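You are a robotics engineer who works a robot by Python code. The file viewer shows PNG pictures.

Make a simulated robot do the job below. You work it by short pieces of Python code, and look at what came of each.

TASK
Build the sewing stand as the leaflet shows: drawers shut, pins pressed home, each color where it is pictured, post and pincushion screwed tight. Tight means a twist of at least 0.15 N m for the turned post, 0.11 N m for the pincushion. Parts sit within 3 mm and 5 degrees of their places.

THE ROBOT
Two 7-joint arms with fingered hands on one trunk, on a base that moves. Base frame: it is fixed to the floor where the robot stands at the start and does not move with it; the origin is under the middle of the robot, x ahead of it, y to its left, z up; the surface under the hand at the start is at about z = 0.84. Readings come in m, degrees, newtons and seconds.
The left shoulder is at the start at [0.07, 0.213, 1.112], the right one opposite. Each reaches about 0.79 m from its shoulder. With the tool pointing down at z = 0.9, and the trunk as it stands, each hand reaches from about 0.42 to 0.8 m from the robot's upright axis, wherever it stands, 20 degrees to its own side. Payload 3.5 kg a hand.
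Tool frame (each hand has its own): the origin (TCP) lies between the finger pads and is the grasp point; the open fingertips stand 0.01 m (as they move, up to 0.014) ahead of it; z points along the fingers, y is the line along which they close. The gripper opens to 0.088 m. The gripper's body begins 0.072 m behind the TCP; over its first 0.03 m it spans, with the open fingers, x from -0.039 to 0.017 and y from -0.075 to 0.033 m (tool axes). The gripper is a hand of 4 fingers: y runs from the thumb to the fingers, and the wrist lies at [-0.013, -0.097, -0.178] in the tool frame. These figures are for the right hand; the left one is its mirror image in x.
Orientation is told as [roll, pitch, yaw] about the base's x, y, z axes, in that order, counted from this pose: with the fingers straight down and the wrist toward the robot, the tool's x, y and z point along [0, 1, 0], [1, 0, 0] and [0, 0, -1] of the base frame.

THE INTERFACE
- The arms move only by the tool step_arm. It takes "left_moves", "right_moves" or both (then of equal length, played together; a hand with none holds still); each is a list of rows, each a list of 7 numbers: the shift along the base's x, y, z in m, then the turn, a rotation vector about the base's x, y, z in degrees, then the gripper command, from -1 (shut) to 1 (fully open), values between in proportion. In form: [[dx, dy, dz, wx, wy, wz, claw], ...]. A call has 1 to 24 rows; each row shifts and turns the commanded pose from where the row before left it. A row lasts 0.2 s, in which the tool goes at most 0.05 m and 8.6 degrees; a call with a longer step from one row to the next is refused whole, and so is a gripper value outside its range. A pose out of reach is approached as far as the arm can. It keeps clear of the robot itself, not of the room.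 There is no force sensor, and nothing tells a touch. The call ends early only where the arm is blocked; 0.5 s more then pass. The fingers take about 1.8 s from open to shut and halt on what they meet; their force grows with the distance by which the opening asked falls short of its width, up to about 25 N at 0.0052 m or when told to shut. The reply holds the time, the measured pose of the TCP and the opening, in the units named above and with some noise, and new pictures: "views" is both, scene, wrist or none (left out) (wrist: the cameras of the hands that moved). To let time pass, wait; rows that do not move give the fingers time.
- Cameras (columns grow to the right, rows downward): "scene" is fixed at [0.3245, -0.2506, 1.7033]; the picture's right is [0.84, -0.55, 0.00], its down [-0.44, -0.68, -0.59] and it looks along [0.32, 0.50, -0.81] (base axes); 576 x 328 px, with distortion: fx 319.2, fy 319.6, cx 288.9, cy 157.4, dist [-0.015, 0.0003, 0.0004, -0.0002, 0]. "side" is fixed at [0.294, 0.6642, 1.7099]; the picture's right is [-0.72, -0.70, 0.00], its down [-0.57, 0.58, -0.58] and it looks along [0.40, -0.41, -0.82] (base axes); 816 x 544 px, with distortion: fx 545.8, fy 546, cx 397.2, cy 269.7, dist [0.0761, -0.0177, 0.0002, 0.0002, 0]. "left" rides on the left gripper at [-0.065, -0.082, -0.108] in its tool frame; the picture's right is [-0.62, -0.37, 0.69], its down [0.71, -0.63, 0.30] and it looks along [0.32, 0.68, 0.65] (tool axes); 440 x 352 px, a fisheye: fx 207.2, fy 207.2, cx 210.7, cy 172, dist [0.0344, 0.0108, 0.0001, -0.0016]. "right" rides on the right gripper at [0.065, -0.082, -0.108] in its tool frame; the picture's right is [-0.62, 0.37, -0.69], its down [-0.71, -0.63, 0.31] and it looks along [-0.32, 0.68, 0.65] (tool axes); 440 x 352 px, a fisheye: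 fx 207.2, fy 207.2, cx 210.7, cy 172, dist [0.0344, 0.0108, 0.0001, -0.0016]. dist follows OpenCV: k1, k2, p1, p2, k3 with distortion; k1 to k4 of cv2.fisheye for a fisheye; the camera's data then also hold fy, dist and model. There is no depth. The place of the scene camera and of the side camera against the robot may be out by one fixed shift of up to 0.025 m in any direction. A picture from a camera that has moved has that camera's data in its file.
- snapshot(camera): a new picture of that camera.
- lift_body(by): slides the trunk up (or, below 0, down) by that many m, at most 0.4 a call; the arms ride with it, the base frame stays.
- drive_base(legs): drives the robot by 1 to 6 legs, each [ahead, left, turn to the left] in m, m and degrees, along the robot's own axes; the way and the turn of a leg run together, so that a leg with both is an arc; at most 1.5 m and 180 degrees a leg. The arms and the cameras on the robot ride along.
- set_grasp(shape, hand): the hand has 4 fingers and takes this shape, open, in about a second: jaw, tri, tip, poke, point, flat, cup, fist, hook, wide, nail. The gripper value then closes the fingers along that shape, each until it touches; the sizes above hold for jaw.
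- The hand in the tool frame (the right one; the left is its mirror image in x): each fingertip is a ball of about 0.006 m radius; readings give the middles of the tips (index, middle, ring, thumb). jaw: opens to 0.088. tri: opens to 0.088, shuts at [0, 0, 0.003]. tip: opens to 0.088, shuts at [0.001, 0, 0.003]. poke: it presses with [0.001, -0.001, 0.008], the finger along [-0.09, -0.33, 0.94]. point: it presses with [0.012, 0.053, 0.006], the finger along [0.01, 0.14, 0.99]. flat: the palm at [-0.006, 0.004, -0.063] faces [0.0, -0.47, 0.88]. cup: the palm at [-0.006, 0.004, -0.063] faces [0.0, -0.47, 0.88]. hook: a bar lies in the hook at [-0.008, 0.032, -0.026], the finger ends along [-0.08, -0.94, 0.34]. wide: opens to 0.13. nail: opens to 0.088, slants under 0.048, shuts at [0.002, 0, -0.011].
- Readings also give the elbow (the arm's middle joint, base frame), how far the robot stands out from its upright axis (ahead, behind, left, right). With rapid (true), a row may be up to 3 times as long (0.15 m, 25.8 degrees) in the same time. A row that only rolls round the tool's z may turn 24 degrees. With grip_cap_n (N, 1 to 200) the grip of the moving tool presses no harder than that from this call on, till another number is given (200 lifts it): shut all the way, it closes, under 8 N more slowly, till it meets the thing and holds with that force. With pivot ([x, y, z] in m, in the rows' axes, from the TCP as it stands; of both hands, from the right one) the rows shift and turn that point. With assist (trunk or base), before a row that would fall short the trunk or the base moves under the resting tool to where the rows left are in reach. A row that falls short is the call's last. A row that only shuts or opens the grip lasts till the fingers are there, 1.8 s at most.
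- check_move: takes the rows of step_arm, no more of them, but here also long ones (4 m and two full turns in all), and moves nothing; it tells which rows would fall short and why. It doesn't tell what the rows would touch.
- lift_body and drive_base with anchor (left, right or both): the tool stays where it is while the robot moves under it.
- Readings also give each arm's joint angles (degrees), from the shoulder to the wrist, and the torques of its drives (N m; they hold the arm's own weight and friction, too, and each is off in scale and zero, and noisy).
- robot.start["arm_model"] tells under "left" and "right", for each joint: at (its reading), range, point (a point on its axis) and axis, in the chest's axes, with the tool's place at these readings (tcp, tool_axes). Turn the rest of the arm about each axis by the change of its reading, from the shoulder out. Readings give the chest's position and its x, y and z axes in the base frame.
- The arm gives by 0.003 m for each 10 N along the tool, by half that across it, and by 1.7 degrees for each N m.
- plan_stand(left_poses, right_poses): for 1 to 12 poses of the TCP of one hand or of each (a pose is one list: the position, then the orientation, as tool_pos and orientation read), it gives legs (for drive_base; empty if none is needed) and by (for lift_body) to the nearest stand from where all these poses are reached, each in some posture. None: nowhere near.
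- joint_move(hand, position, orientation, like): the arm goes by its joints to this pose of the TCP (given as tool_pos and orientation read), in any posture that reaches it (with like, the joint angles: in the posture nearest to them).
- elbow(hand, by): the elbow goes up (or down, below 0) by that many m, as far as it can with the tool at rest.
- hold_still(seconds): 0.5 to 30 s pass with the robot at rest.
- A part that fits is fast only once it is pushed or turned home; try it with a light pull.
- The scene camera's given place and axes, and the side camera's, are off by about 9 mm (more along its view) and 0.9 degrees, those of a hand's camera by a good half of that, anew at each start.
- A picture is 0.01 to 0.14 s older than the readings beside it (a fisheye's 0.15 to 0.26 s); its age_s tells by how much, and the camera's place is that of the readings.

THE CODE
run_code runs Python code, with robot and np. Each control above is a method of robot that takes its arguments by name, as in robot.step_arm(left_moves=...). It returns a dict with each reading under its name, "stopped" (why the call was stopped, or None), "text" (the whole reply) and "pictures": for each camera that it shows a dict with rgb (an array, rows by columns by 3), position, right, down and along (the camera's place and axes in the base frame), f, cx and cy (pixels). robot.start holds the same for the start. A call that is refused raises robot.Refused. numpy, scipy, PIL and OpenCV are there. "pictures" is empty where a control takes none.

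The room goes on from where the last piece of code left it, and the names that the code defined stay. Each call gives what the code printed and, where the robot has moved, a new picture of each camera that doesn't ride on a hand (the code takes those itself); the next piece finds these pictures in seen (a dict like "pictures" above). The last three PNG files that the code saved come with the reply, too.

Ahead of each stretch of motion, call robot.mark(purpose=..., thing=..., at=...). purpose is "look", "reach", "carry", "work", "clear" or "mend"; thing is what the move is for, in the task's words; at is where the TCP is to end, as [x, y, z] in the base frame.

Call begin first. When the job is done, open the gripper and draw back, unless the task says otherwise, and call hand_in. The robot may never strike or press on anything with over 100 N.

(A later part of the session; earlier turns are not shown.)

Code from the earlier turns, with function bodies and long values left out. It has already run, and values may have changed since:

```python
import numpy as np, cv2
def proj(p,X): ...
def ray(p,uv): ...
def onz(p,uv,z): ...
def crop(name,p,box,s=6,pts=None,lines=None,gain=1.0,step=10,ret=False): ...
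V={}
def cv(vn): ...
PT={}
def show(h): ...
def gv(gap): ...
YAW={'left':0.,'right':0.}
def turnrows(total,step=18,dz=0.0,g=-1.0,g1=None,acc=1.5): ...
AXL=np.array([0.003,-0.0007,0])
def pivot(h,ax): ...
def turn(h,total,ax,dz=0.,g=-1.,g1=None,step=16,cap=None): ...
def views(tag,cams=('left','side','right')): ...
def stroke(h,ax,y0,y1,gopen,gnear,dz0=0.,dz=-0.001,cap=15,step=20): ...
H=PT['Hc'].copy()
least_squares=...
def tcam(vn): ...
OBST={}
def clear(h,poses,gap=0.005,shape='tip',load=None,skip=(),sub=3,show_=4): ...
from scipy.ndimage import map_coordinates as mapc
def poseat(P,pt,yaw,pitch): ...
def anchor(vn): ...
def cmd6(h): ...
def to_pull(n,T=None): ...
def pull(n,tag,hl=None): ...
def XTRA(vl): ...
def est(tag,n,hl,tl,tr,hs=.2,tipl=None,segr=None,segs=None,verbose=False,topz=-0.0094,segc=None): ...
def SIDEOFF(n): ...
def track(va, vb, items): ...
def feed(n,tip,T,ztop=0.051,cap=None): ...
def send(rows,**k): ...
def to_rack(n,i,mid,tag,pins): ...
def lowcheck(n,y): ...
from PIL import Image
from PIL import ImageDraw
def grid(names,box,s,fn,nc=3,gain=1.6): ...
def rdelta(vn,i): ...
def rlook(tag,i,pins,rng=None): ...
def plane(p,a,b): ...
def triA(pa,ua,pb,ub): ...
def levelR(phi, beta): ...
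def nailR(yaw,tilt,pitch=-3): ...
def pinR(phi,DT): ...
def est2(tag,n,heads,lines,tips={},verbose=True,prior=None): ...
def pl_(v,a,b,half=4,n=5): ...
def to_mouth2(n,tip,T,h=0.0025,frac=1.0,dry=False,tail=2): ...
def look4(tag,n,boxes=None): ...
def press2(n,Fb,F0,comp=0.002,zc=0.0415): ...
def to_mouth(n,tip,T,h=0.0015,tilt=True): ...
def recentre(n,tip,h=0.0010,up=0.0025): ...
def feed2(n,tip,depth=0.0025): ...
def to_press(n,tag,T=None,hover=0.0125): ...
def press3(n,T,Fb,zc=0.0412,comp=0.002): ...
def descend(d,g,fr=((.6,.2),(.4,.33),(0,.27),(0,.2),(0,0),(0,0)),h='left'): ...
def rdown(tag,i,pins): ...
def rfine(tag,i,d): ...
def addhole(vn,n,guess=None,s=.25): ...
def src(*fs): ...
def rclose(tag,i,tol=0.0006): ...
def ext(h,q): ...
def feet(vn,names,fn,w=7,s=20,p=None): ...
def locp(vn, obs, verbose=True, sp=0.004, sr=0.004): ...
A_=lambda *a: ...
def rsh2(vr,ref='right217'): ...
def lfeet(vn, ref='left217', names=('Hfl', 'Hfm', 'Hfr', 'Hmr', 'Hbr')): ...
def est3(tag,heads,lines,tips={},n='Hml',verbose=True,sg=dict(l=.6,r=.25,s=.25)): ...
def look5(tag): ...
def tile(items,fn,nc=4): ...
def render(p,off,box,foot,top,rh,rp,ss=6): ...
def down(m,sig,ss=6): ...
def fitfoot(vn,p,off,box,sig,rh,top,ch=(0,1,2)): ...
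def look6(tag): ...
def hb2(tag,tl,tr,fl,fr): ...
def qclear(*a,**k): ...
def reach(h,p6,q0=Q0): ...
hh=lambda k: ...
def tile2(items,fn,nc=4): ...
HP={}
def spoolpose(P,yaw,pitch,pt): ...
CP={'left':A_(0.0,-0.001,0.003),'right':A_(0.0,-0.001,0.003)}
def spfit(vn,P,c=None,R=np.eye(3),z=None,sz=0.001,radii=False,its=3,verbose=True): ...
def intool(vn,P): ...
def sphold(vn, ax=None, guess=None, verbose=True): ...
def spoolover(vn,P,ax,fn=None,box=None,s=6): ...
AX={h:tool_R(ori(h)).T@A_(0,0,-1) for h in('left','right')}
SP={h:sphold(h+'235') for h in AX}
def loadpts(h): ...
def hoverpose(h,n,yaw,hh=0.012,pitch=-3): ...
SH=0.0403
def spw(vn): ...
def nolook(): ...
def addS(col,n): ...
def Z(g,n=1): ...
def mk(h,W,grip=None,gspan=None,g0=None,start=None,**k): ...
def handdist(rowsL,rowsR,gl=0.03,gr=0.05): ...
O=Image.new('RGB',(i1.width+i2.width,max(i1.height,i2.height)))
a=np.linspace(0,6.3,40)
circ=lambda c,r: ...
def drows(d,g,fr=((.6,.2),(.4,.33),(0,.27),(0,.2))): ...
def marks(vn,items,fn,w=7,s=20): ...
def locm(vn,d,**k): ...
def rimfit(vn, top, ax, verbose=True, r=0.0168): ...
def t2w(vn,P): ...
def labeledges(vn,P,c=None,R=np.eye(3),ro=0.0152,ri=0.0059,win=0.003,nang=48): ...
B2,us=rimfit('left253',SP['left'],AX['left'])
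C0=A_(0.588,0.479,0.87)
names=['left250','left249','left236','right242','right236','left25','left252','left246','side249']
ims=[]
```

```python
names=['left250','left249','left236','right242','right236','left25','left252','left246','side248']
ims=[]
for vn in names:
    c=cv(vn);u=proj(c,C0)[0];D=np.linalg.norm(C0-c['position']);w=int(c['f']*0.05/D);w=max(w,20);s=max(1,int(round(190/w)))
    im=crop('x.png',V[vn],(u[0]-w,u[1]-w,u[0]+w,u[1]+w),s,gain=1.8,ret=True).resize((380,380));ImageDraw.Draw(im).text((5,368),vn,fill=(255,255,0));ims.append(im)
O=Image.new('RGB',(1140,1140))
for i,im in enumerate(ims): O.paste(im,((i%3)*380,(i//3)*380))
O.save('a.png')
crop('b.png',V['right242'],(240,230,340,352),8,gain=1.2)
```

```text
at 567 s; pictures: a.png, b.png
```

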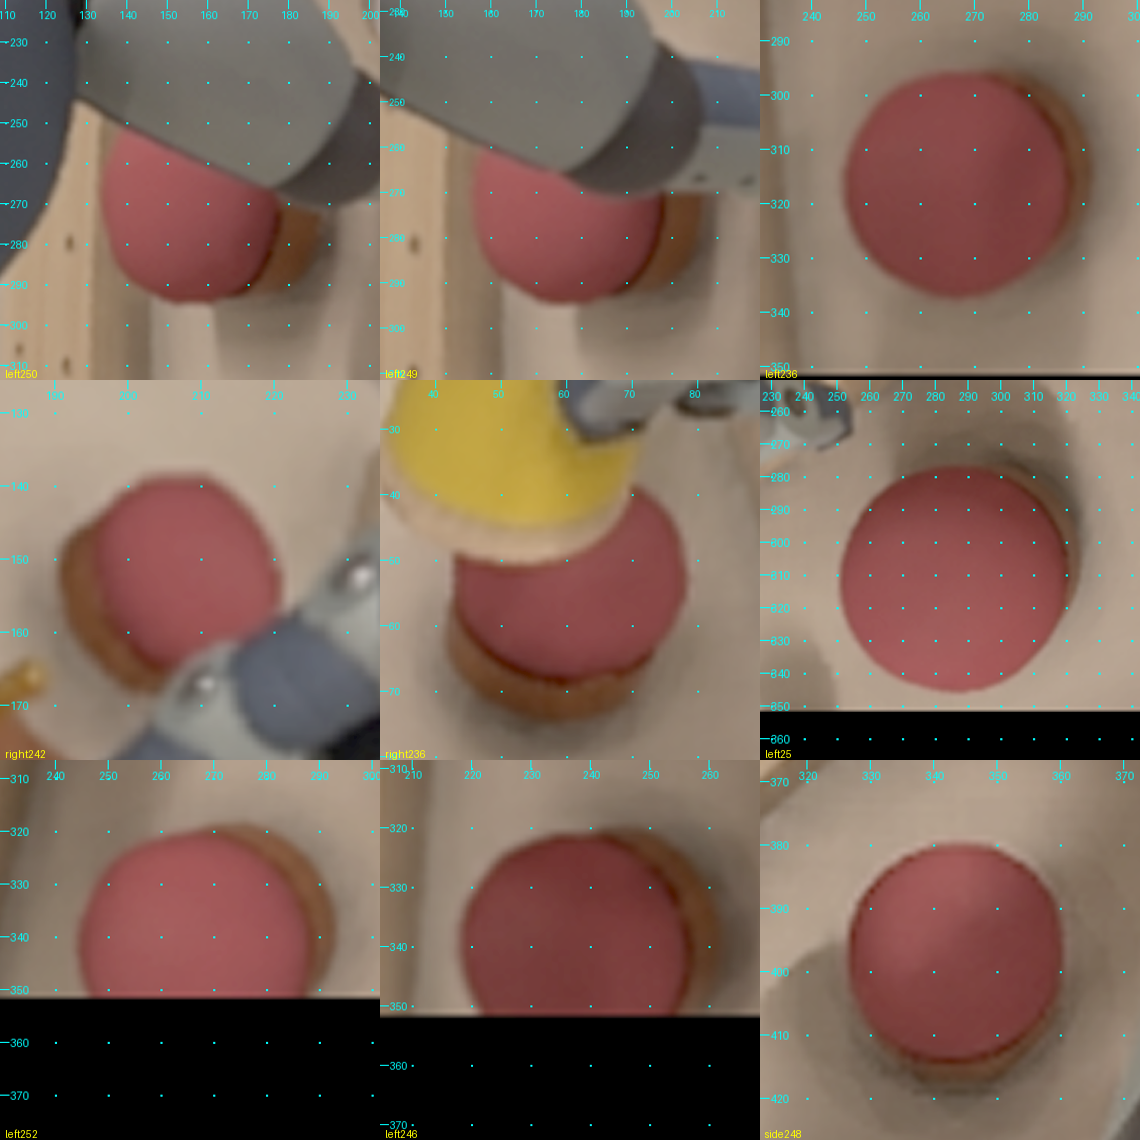

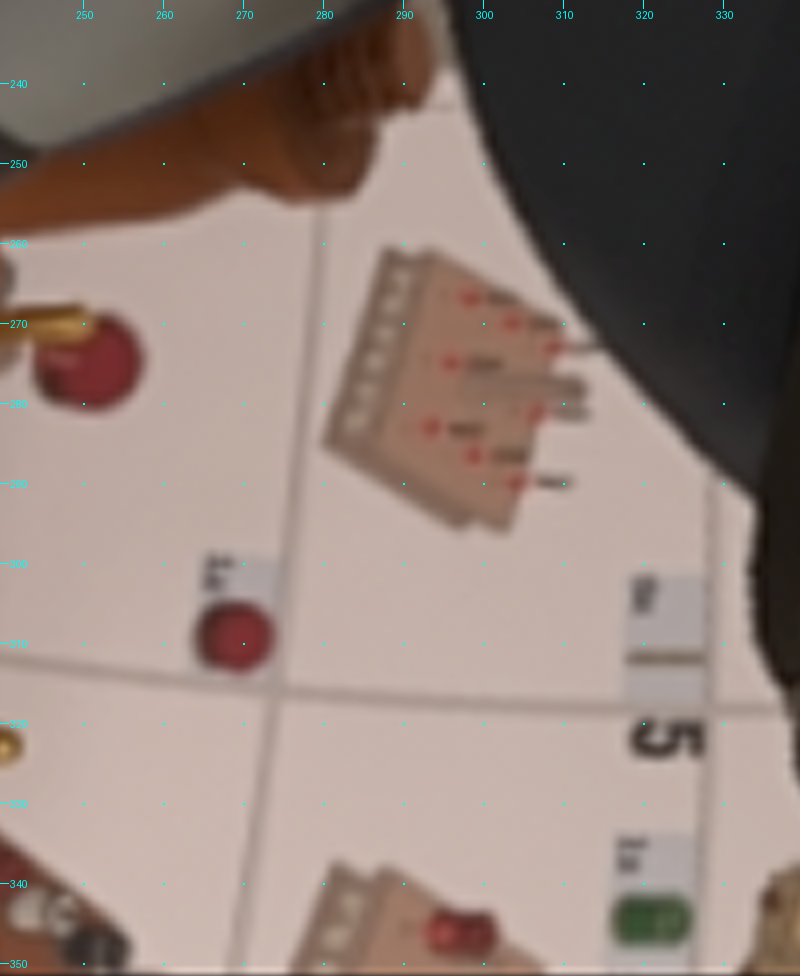

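```python
def domeedge(vn,C,c=None,r0=0.028,nang=60):
    c=cv(vn) if c is None else c;im=V[vn]['rgb'].astype(float);w=C-c['position'];w/=np.linalg.norm(w);e1=np.cross(w,[0,0,1.]);e1/=np.linalg.norm(e1);e2=np.cross(w,e1);out=[]
    for an in np.arange(nang)*2*np.pi/nang:
        rs=np.arange(0.012,0.04,0.0002);uv=proj(c,C+np.outer(rs,np.cos(an)*e1+np.sin(an)*e2))
        if uv[:,0].min()<1 or uv[:,1].min()<1 or uv[:,0].max()>im.shape[1]-2 or uv[:,1].max()>im.shape[0]-2: continue
        s=np.stack([mapc(im[...,k],[uv[:,1],uv[:,0]],order=1) for k in range(3)],-1);red=(s[:,0]>2.0*s[:,1])&(s[:,2]>0.8*s[:,1])
        if not red[0]: continue
        i=np.argmin(red)
        if i<8 or i>len(rs)-16: continue
        o=s[i+12];inn=s[i-8]
        if o[0]<70 or not(1.1<o[0]/o[1]<1.45) or o[2]>0.9*o[1] or o[1]<1.5*inn[1]: continue
        g=s[i-8:i+13,1];j=np.argmax(g>(g[0]+g[-1])/2);out.append(uv[i-8+j])
    return np.array(out)
vs=['left236','right242','right236','left252','left246','left250','left249']
E={vn:domeedge(vn,A_(0.588,0.479,0.868)) for vn in vs};print({k:len(v) for k,v in E.items()})
def elres(c,U,C,rx,rz):
    S=A_(1/rx,1/rx,1/rz);D=np.array([ray(c,u) for u in U])*S;D/=np.linalg.norm(D,axis=1)[:,None];w=(C-c['position'])*S
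    return (np.linalg.norm(np.cross(D,w),axis=1)-1)*rx
def f(x):
    r=[]
    for i,vn in enumerate(vs):
        if len(E[vn])==0: continue
        off=x[5+3*i:8+3*i];r.append(elres(cv(vn),E[vn],x[:3]+off,x[3],x[4])/0.0004);r.append(off/(0.003 if vn in('left250','left249') else 0.001))
    return np.concatenate(r)
s=least_squares(f,np.r_[0.588,0.479,0.868,0.028,0.02,np.zeros(3*len(vs))],x_scale=.001,loss='soft_l1');print(s.x[:5].round(4),(s.x[5:].reshape(-1,3)*1000).round(1),np.median(np.abs(s.fun)))
CC=s.x[:3];RX,RZ=s.x[3:5];ims=[]
for i,vn in enumerate(vs[:7]):
    if vn=='right236': continue
    c=cv(vn);C=CC+s.x[5+3*i:8+3*i];u=proj(c,C)[0];D=np.linalg.norm(C-c['position']);w=int(c['f']*0.045/D);w=max(w,20);sc=max(1,int(round(190/w)))
    L=[proj(c,circ(np.r_[C[:2],C[2]-CC[2]+z],0.027)) for z in(0.842,0.858)]
    im=crop('x.png',V[vn],(u[0]-w,u[1]-w,u[0]+w,u[1]+w),sc,gain=1.8,ret=True,pts=E[vn][::2],lines=L).resize((380,380));ImageDraw.Draw(im).text((5,368),vn,fill=(255,255,0));ims.append(im)
O=Image.new('RGB',(1140,760))
for i,im in enumerate(ims): O.paste(im,((i%3)*380,(i//3)*380))
O.save('a.png')
```

```text
{'left236': 33, 'right242': 26, 'right236': 15, 'left252': 18, 'left246': 6, 'left250': 15, 'left249': 15}
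[0.5876 0.4774 0.8706 0.0274 0.0217] [[-0.4 -0.4 -0.3]
 [-0.5 -0.2 -0.5]
 [ 0.2  0.2  0.1]
 [ 0.7 -0.4  0.4]
 [ 0.   0.4  0.2]
 [-0.9  2.1  0.9]
 [ 2.8  2.  -0.3]] 0.4245290328610257
at 567 s; pictures: a.png
```

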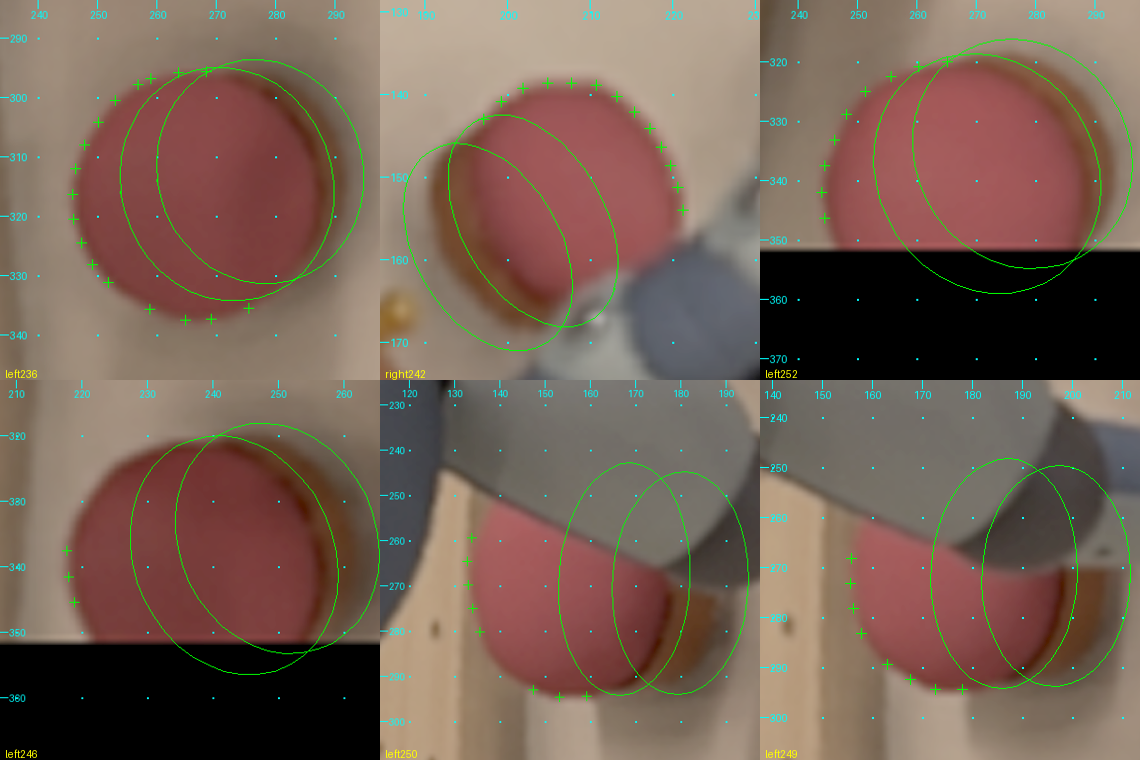

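```python
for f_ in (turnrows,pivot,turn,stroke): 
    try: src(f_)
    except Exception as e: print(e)
print(AXL)
addS('white','Hml');OBST['cushion']=(CC[:2],0.0275,0.893);print(OBST['post'],OBST['stud'])
for yw in (30,0,-30,-45,-60):
    g=poseat(np.r_[CC[:2],0.857],A_(0,-0.001,0.002),yw,-3);q,e=reach('left',g);print(yw,np.degrees(q).round(0),np.round(e,4),end=' ');clear('left',[g,g+[0,0,0.05,0,0,0]],gap=0.075,shape='tri',skip=('cushion',),show_=2)
for yw in (95,100,105,110,115,120,130):
    h_=hoverpose('right','Hbl',yw);lo=h_.copy();lo[2]-=0.062;print(yw,np.degrees(reach('right',lo)[0]).round(0),end=' ');clear('right',[h_,lo],gap=0.042,shape='tri',skip=('Pbl',),show_=3)
```

```text
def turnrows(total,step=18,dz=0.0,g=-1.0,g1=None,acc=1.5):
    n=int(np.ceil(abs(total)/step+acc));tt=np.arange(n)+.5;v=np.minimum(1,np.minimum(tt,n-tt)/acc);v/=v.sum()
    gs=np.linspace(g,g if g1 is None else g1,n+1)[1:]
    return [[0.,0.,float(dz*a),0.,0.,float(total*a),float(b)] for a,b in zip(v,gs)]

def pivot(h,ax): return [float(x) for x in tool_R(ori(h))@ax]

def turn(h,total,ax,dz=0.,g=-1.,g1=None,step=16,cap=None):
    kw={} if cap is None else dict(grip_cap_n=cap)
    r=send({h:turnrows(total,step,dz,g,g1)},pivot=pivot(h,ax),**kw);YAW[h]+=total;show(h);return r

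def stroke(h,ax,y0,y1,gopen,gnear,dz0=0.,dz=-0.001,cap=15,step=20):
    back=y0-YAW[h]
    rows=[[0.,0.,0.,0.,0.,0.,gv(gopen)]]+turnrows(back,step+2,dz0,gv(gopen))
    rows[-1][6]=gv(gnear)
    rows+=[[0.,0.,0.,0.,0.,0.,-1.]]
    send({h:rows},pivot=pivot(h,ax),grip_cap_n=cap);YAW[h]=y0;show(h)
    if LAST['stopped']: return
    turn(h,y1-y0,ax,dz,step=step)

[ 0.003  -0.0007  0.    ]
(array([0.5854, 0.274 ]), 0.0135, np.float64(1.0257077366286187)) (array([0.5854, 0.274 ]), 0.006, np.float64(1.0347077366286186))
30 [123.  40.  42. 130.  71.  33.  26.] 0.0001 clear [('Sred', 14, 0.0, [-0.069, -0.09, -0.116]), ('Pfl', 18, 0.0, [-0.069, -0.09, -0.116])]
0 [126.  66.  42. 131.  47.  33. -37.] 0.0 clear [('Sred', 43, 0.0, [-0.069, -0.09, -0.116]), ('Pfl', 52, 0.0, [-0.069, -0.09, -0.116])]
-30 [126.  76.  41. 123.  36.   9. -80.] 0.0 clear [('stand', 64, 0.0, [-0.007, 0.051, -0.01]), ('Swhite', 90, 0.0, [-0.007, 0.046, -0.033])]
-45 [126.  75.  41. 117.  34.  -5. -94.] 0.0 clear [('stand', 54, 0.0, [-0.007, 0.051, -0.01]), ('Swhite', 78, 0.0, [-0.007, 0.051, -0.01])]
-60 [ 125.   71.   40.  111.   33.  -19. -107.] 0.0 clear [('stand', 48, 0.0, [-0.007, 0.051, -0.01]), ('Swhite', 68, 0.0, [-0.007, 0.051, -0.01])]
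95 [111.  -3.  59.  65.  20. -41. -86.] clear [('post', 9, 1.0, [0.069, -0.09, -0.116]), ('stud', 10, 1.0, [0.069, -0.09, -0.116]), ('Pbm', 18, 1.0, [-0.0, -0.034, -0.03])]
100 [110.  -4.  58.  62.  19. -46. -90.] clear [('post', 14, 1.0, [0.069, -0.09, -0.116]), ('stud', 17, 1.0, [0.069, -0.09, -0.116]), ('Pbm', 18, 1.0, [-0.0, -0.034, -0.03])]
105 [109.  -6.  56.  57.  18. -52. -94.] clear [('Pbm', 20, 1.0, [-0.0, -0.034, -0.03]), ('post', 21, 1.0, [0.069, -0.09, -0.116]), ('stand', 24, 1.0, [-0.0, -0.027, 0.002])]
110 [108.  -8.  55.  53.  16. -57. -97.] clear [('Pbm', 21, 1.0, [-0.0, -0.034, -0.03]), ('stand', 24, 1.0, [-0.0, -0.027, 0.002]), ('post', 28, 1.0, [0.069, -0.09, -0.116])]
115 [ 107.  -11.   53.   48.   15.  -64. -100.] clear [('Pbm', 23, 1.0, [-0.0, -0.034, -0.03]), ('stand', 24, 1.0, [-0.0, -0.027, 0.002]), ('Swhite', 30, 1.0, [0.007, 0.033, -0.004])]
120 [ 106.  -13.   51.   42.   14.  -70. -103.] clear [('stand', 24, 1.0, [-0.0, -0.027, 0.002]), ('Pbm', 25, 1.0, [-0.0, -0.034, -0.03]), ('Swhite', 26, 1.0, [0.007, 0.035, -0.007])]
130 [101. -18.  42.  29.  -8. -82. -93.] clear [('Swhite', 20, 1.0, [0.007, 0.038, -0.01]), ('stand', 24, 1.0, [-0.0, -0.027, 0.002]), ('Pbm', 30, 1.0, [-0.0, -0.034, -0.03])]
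at 567 s; pictures: none, as the robot has not moved
```

```python
GC=gv(0.076);GR=gv(0.044)
c=cmd6('left');up=c.copy();up[2]=0.98
hc=poseat(np.r_[CC[:2],0.857],A_(0,-0.001,0.002),-45,-3);hc[2]+=0.05
rL,pL=mk('left',[up,[0.587,0.465,0.972,0,-3,-45],hc],grip=GC,gspan=(1.2,2.2),g0=GR,rad=[0.012,0.04])
clear('left',pL[:5],gap=0.044,shape='tri',skip=('Pml','Swhite'));clear('left',pL[4:],gap=0.076,shape='tri')
c=cmd6('right');upR=c.copy();upR[2]=0.98;upR[0]+=0.005;upR[1]+=0.01;upR[5]=86
hR=hoverpose('right','Hbl',110)
rR,pR=mk('right',[upR,[0.668,0.17,1.006,0,-3,103],[0.668,0.30,1.004,0,-3,110],hR],rad=[0.04,0.05,0.03])
clear('right',pR,gap=0.03,shape='tri',load=loadpts('right'),show_=6)
print(len(rL),len(rR));handdist(rL,rR,0.076,0.03)
n=max(len(rL),len(rR));print(robot.check_move(left_moves=(rL+Z(GC,20))[:n+2],right_moves=rR+Z(-1,n-len(rR))+[[0,0,-0.032,0,0,0,-1]]*2)['text'][:200])
```

```text
clear [('Pbl', 12, 0.0, [0.033, 0.037, -0.019]), ('post', 20, 0.0, [-0.02, 0.033, -0.072]), ('stand', 23, 0.0, [0.0, -0.028, 0.002]), ('Sred', 25, 0.0, [0.0, -0.035, -0.022])]
clear [('cushion', 12, 4.0, [0.0, -0.044, 0.002]), ('Swhite', 36, 0.0, [-0.007, 0.044, 0.003]), ('Pml', 40, 0.0, [-0.007, 0.044, 0.003]), ('Pbl', 46, 0.0, [-0.007, 0.046, -0.0])]
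clear [('Pbl', 12, 11.3, [0.0, 0.009, 0.031]), ('Pbm', 17, 9.3, [0.013, -0.004, 0.031]), ('Pbr', 18, 7.7, [0.013, -0.004, 0.031]), ('Spurple', 30, 0.0, [-0.0, -0.031, -0.022]), ('Swhite', 40, 12.0, [0.013, -0.004, 0.031]), ('post', 44, 8.3, [0.007, 0.036, -0.022])]
8 12
hands apart [197, 194, 219, 236, 240, 234, 210, 179, 146, 110, 81, 72]
every row is in reach
left fingertips at the last pose, as now bent (base frame): [[0.596, 0.46, 0.904], [0.605, 0.472, 0.905], [0.599, 0.498, 0.96], [0.574, 0.495, 0.903]]
right fingertips at the las
at 567 s; pictures: scene, side
```

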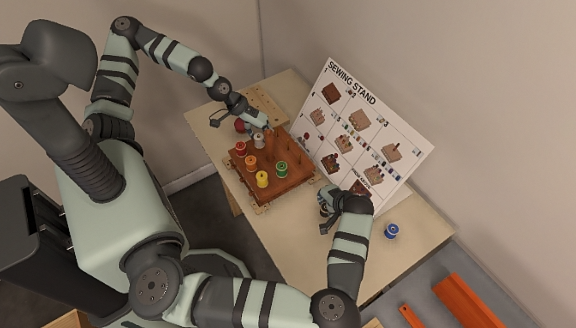

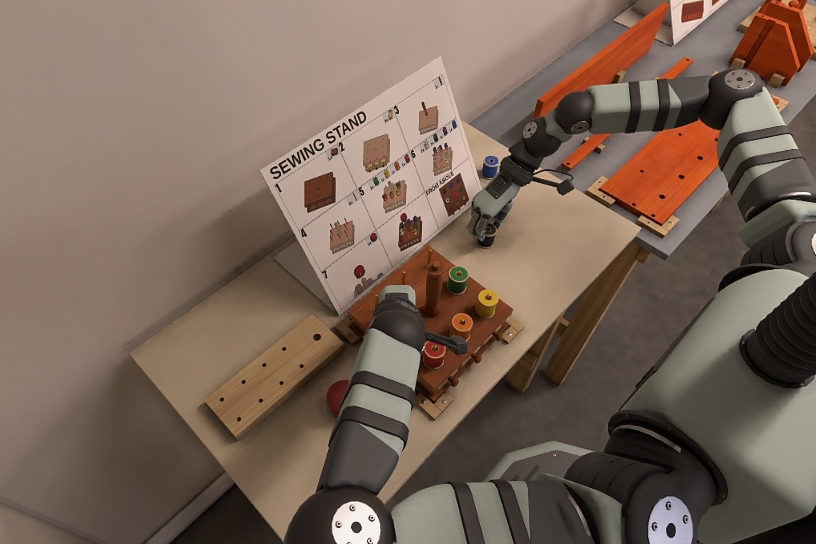

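```python
robot.mark(purpose='clear',thing='white spool',at=[float(v) for v in up[:3]])
send({'left':Z(GR,2)});show('left')
robot.mark(purpose='carry',thing='black spool to its pin, while the left hand reaches the pincushion',at=[float(v) for v in hR[:3]])
send({'left':rL+Z(GC,2),'right':rR+Z(-1,2)});YAW['right']=110;show('left');show('right')
views(255)
Image.fromarray(V['right255']['rgb']).resize((1100,880),Image.LANCZOS).save('a.png')
Image.fromarray(V['left255']['rgb']).resize((1100,880),Image.LANCZOS).save('b.png')
```

```text
left t 568.4 pos [0.5884 0.3434 0.9324] ori [ -0.1  -3.1 -44.9] gap 0.0435 q [127.9, 54.6, 53.9, 127.4, 37.8, 3.5, -63.2] stop None chest [0.1426, 0.2051, 1.1105]
left t 572.4 pos [0.5897 0.4803 0.9067] ori [ -0.2  -2.8 -44.8] gap 0.0762 q [133.9, 76.5, 45.3, 118.9, 43.8, -9.2, -89.7] stop None chest [0.1434, 0.2067, 1.1083]
right t 572.4 pos [0.6544 0.3421 0.9966] ori [  0.   -3.3 109.9] gap 0.0259 q [111.9, -10.5, 65.6, 43.7, 39.7, -63.4, -111.9] stop None chest [0.1434, 0.2067, 1.1083]
at 572 s; pictures: scene, side, a.png, b.png
```

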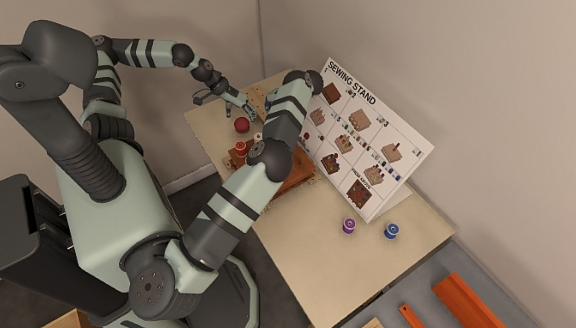

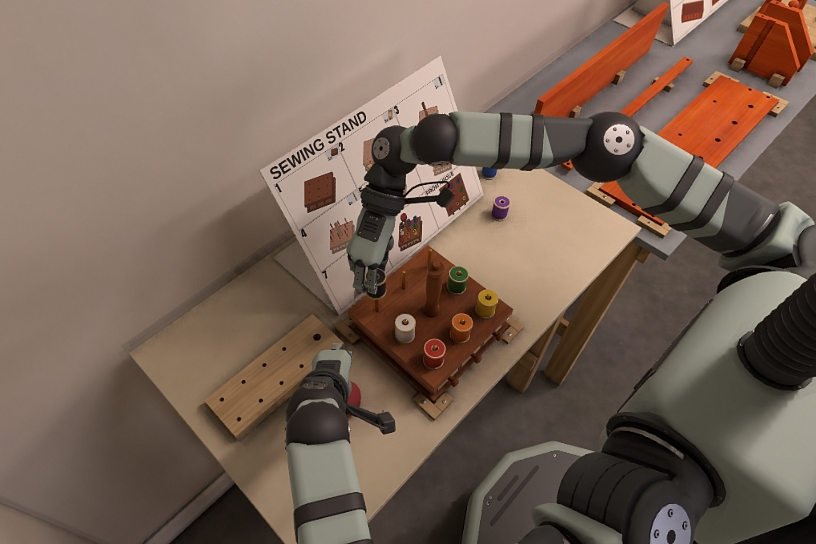

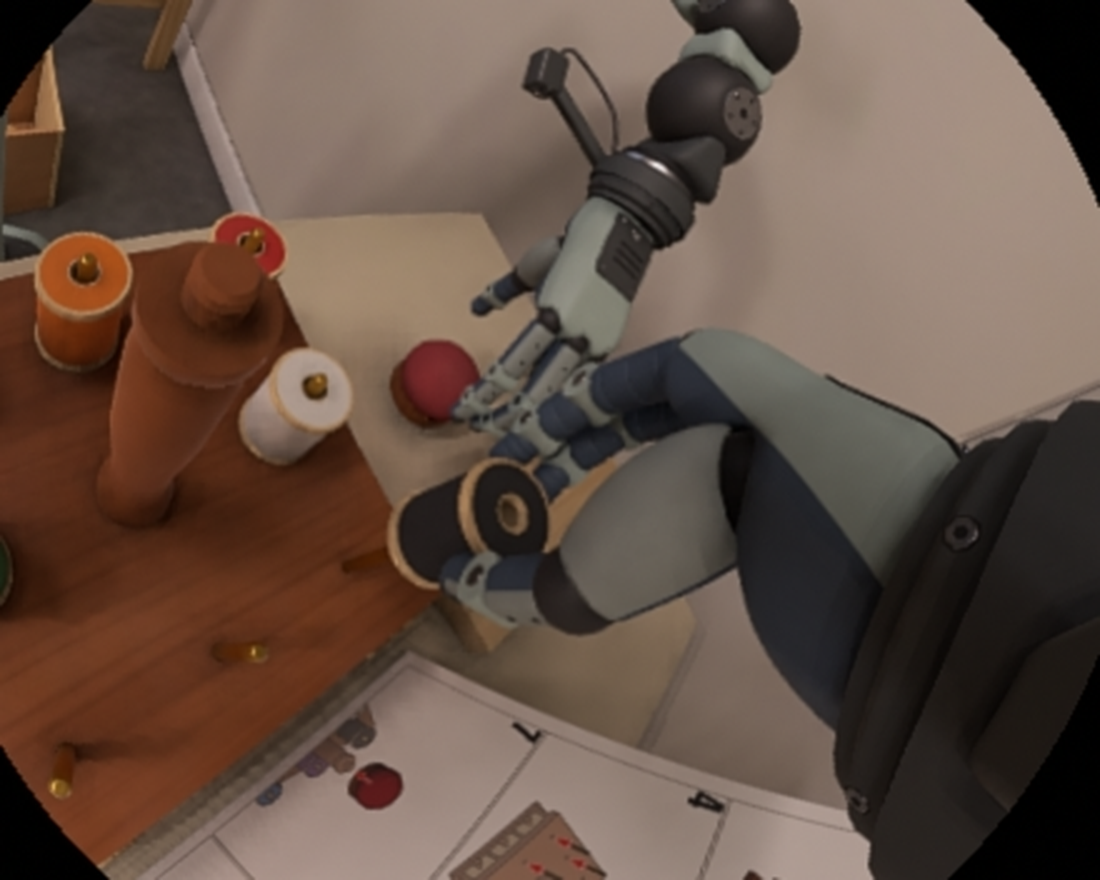

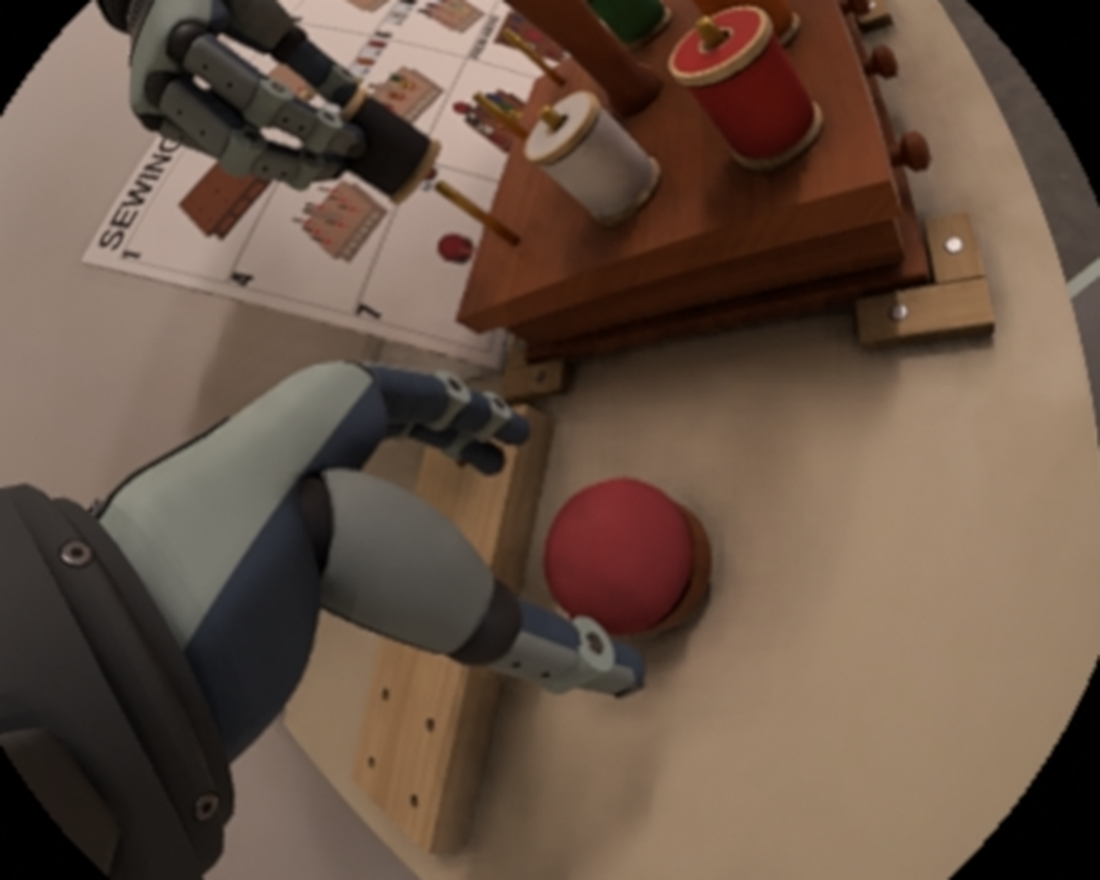

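```python
marks('right255',['Hbl','Hbm','Hbr','^Hbm','^Hbr','^Hml','^Hfm','^Hfl'],'a.png')
marks('left255',['Hbl','^Hbl','Hbr','^Hbm','^Hml','^Hfl','Cbl','Cfl'],'b.png')
sp=sphold('right255',guess=SP['right']);B,us=rimfit('right255',SP['right'],AX['right'])
crop('c.png',V['right255'],(125,160,245,270),7,gain=1.5,pts=us,lines=[proj(tcam('right255'),SP['right']+AX['right']*z+0.0166*np.c_[np.cos(a),np.sin(a),0*a]) for z in (0,SH)])
print([onz(cv('left255'),np.array(u)/2.5,0.842).round(4) for u in ((551,440),(530,560),(500,700),(470,835))])
```

```text
right255 top in tool [ 0.3 -2.1 -6.2] radii [14.79  6.04] n 43 48 tips res [-0.1 -0.1 -0.9]
right255 bottom shift [ 0.3 -0.  -0. ] n 26 med 0.13
[array([0.6637, 0.4245, 0.842 ]), array([0.6611, 0.4856, 0.842 ]), array([0.661 , 0.5548, 0.842 ]), array([0.6608, 0.628 , 0.842 ])]
at 572 s; pictures: a.png, b.png, c.png
```

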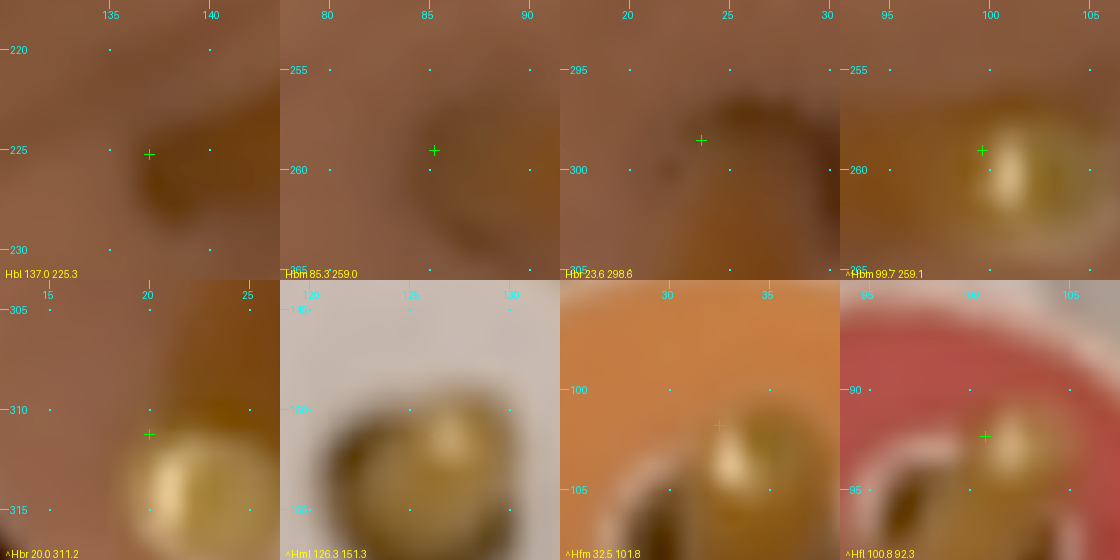

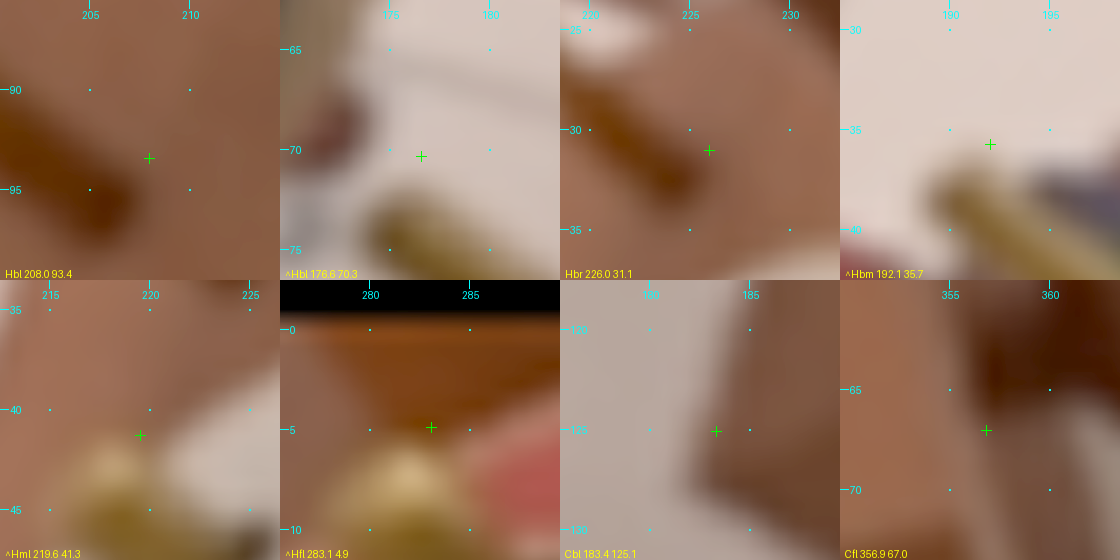

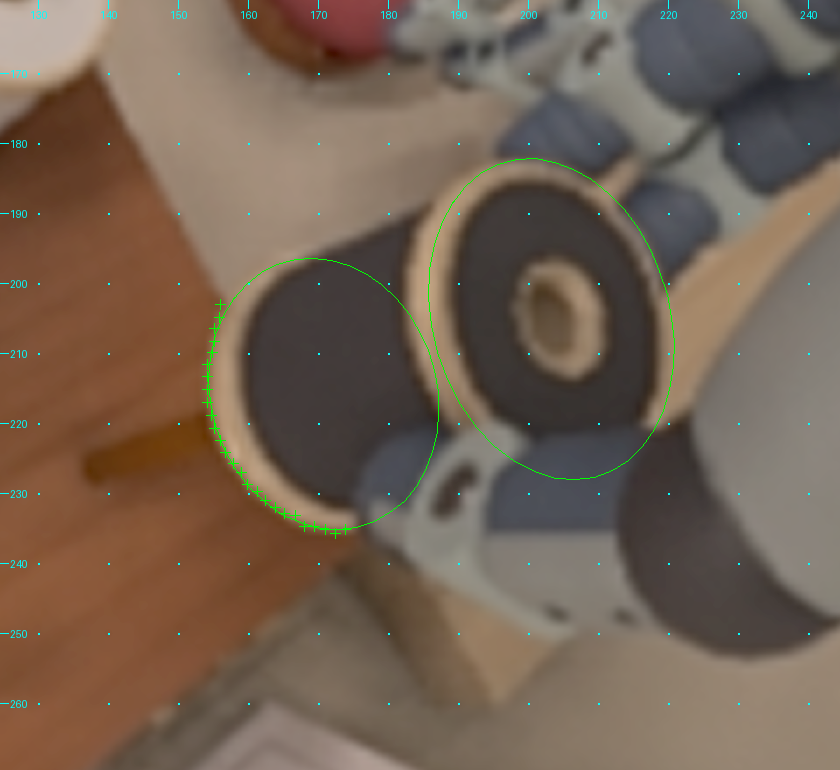

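```python
locm('right255',{'Hbl':(138.5,226.3),'Hbm':(87.8,260.1),'Hbr':(26.2,299.8),'^Hbm':(102.8,260.3),'^Hbr':(23.0,314.5),'^Hml':(127.5,151.5),'^Hfm':(34.7,103.3),'^Hfl':(102.5,92.6)})
locm('left255',{'Hbl':(205.5,95.8),'^Hbl':(175.0,73.6),'Hbr':(224.1,32.6),'^Hbm':(190.0,38.1),'^Hml':(218.0,43.5),'^Hfl':(281.8,7.8),'Cbl':(181.7,128.1)})
b=t2w('right255',B);t=t2w('right255',SP['right']);print('bottom-head',((b-HP['Hbl'])*1000).round(1))
p=cv('left255');crop('a.png',V['left255'],(125,25,215,105),9,gain=1.4,lines=[proj(p,circ(t,.0166)),proj(p,circ(b,.0166)),proj(p,np.array([t,b])),proj(p,np.array([PT['Hbl'],HP['Hbl']]))])
U=domeedge('left255',CC);print(len(U))
s=least_squares(lambda x:np.r_[elres(p,U,x[:3],x[3],RZ)/0.0004,(x[2]-CC[2])/0.001,(x[3]-RX)/0.0005],np.r_[CC,RX],x_scale=.001,loss='soft_l1');print(s.x.round(4),CC.round(4),np.median(np.abs(s.fun)))
C1=s.x[:3]
crop('b.png',V['left255'],(205,180,305,270),10,gain=1.6,pts=U,lines=[proj(p,circ(np.r_[C1[:2],z],r)) for z,r in((0.849,0.026),(0.863,0.0265))])
```

```text
right255 [-1.9 -1.2 -0.5] [-0.09  0.03  0.05] res [[0.4, -0.2], [-0.3, 0.0], [-0.1, 0.2], [-0.3, 0.1], [0.3, -1.3], [0.8, 0.9], [-0.6, -0.3], [-0.0, 0.6]] vis-read [-3.1 -0.2  0.7]
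left255 [ 1.1 -3.5  0.5] [0.03 0.21 0.14] res [[0.6, 0.3], [-0.6, -0.5], [0.2, 0.0], [0.1, -0.3], [-0.6, 0.6], [-0.4, -0.2], [-0.2, -0.2]] vis-read [-1.  -2.8  0.9]
bottom-head [ 0.  -0.3 13.1]
32
[0.589  0.477  0.8711 0.0275] [0.5876 0.4774 0.8706] 0.30069111856594377
at 572 s; pictures: a.png, b.png
```

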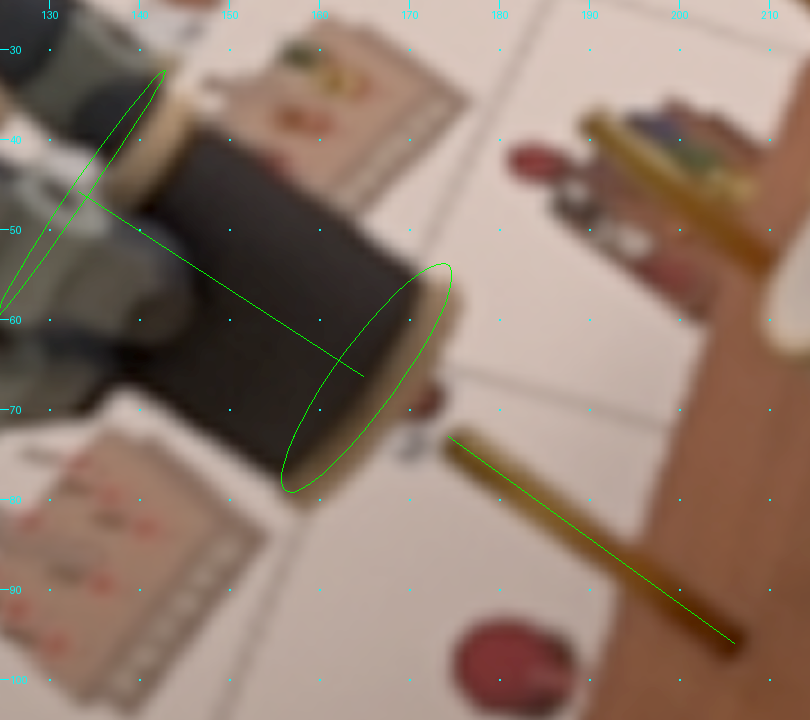

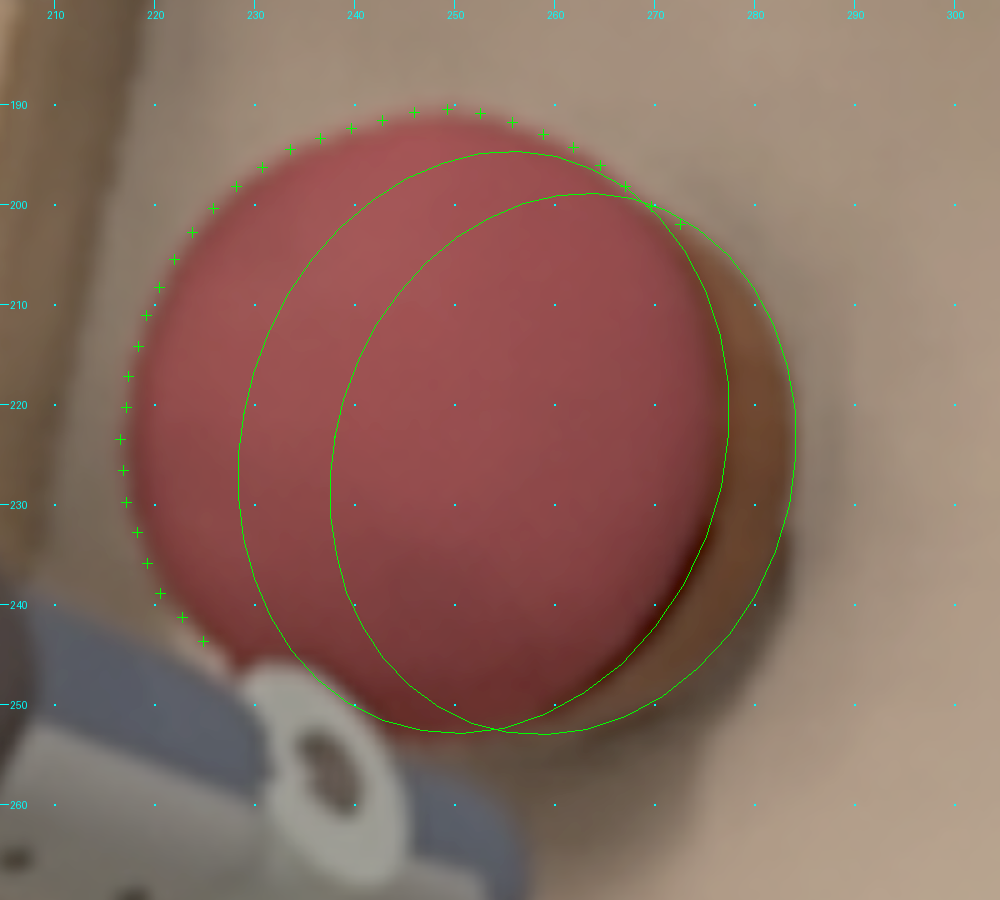

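```python
anchor('right255');anchor('left255');CC=np.r_[0.5885,0.4771,0.8708]
robot.mark(purpose='carry',thing='black spool onto its pin',at=[0.6544,0.3421,0.935])
send({'right':[[0,0,-z,0,0,0,-1] for z in(0.004,0.005,0.005,0.005,0.004)]+Z(-1,2)});show('right')
views(256,('left','right'))
sp=sphold('right256',guess=SP['right']);B2,us=rimfit('right256',SP['right'],AX['right'])
i1=crop('x.png',V['right256'],(125,160,245,270),5,gain=1.5,pts=us,ret=True);i2=crop('x.png',V['left256'],(135,35,225,115),7,gain=1.4,ret=True)
O=Image.new('RGB',(1230,560));O.paste(i1,(0,0));O.paste(i2,(600,0));O.save('a.png')
```

```text
right t 573.8 pos [0.6528 0.3413 0.9758] ori [  0.   -3.3 109.9] gap 0.0259 q [109.7, -9.5, 65.9, 46.1, 38.9, -60.2, -112.4] stop None chest [0.1434, 0.2068, 1.1083]
right256 top in tool [ 0.3 -2.1 -6.2] radii [14.78  6.04] n 43 48 tips res [-0.1 -0.2 -0.9]
right256 bottom shift [ 0.2 -0.  -0. ] n 31 med 0.13
at 574 s; pictures: scene, side, a.png
```

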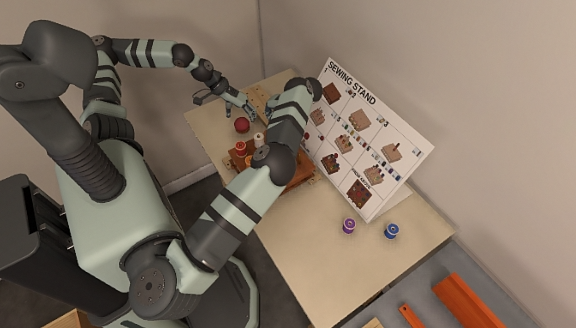

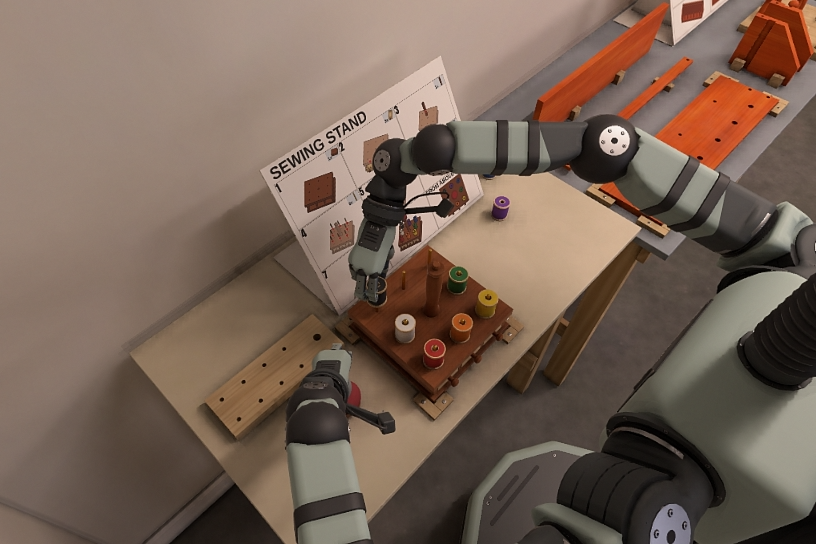

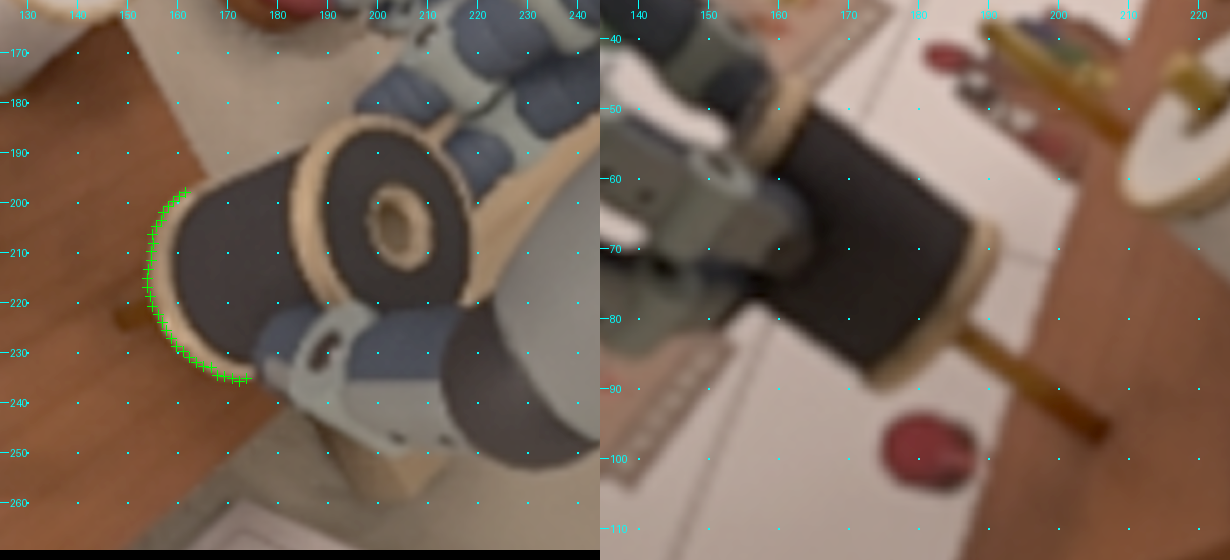

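```python
send({'right':[[0,0,-z,0,0,0,-1] for z in (0.008,0.011,0.009,0.0065,0.004)]+Z(-1,2)});show('right')
views(257,('left','right'))
sp=sphold('right257',guess=SP['right'])
i1=crop('x.png',V['right257'],(125,160,245,270),5,gain=1.5,ret=True);i2=crop('x.png',V['left257'],(150,45,240,125),7,gain=1.4,ret=True)
O=Image.new('RGB',(1230,560));O.paste(i1,(0,0));O.paste(i2,(600,0));O.save('a.png')
addS('black','Hbl')
for yw in (35,40,45,50,60,100,110,120,130,135):
    h_=poseat(np.r_[HP['Hbm'][:2],H[2]+0.062],A_(0,-0.0015,0.034),yw,-3);lo=h_.copy();lo[2]-=0.062;print(yw,np.degrees(reach('right',lo)[0]).round(0)[3],end=' ');clear('right',[h_,lo],gap=0.042,shape='tri',skip=('Pbm',),show_=4)
for yw in (30,45,60):
    g=spoolpose(PT['Spurple'],yw,-3,CP['right']);print(yw,np.degrees(reach('right',g)[0]).round(0),end=' ');clear('right',[g,g+[0,0,.05,0,0,0]],gap=0.052,shape='tri',skip=('Spurple',),show_=3)
```

```text
right t 575.3 pos [0.6524 0.3432 0.9367] ori [  0.   -3.2 109.9] gap 0.0259 q [104.7, -9.7, 67.3, 45.4, 41.7, -56.0, -117.4] stop None chest [0.1428, 0.2063, 1.11]
right257 top in tool [ 0.4 -1.9 -6.7] radii [14.69  6.17] n 39 42 tips res [-0.3 -0.2 -0.8]
35 99.0 clear [('post', 4, 0.7, [0.02, -0.051, -0.072]), ('stud', 9, 1.0, [-0.013, -0.06, -0.125]), ('Sblack', 23, 1.0, [0.007, 0.038, -0.01]), ('stand', 24, 1.0, [-0.0, -0.027, 0.002])]
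40 98.0 clear [('post', 9, 0.7, [0.02, -0.051, -0.072]), ('stud', 14, 1.0, [-0.013, -0.06, -0.125]), ('Sblack', 20, 1.0, [0.007, 0.038, -0.01]), ('stand', 24, 1.0, [-0.0, -0.027, 0.002])]
45 98.0 clear [('post', 13, 1.0, [-0.0, -0.04, -0.08]), ('Sblack', 16, 1.0, [0.007, 0.038, -0.01]), ('stud', 19, 1.0, [-0.013, -0.06, -0.125]), ('stand', 24, 1.0, [-0.0, -0.027, 0.002])]
50 97.0 clear [('Sblack', 14, 1.0, [0.007, 0.038, -0.01]), ('post', 17, 0.7, [0.02, -0.039, -0.072]), ('stud', 24, 1.0, [-0.013, -0.06, -0.125]), ('stand', 24, 1.0, [-0.0, -0.027, 0.002])]
60 94.0 clear [('Sblack', 8, 1.0, [0.007, 0.038, -0.01]), ('Pbl', 21, 1.0, [0.007, 0.039, -0.016]), ('stand', 24, 1.0, [-0.0, -0.027, 0.002]), ('post', 24, 1.0, [0.02, -0.027, -0.091])]
100 73.0 clear [('Sblack', 4, 1.0, [-0.008, 0.038, -0.01]), ('Pbl', 16, 1.0, [-0.008, 0.039, -0.016]), ('Pbr', 16, 1.0, [-0.0, -0.034, -0.03]), ('stand', 24, 1.0, [-0.0, -0.027, 0.002])]
110 66.0 clear [('Sblack', 4, 1.0, [-0.008, 0.038, -0.01]), ('Pbl', 16, 1.0, [-0.008, 0.039, -0.016]), ('Pbr', 19, 1.0, [-0.0, -0.034, -0.03]), ('stand', 24, 1.0, [-0.0, -0.027, 0.002])]
120 58.0 clear [('Sblack', 8, 1.0, [-0.008, 0.038, -0.01]), ('Pbl', 18, 1.0, [-0.033, 0.037, -0.019]), ('stand', 24, 1.0, [-0.0, -0.027, 0.002]), ('Pbr', 24, 1.0, [-0.0, -0.034, -0.03])]
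130 49.0 clear [('Sblack', 12, 1.0, [-0.008, 0.038, -0.01]), ('Pbl', 14, 1.0, [-0.033, 0.037, -0.019]), ('post', 20, 1.0, [0.02, 0.033, -0.072]), ('stand', 24, 1.0, [-0.0, -0.027, 0.002])]
135 43.0 clear [('Sblack', 13, 1.0, [-0.033, 0.037, -0.019]), ('Pbl', 14, 1.0, [-0.033, 0.037, -0.019]), ('post', 18, 0.3, [0.007, 0.04, -0.033]), ('stand', 24, 1.0, [-0.0, -0.027, 0.002])]
30 [120.  57.  46. 110.  30.   5. -70.] clear [('leaflet', 33, 0.0, [-0.008, 0.042, -0.01]), ('Sblue', 66, 0.0, [-0.033, 0.037, -0.019]), ('stand', 165, 0.0, [0.007, 0.042, -0.027])]
45 [119.  56.  45. 104.  27.  -9. -84.] clear [('leaflet', 37, 0.0, [-0.008, 0.042, -0.01]), ('Sblue', 72, 0.0, [-0.033, 0.01, -0.019]), ('stand', 157, 0.0, [0.007, 0.042, -0.022])]
60 [118.  54.  44.  97.  25. -23. -97.] clear [('leaflet', 40, 0.0, [-0.033, 0.037, -0.019]), ('Sblue', 71, 0.0, [-0.033, -0.012, -0.019]), ('stand', 152, 0.0, [0.007, 0.042, -0.01])]
at 575 s; pictures: scene, side, a.png
```

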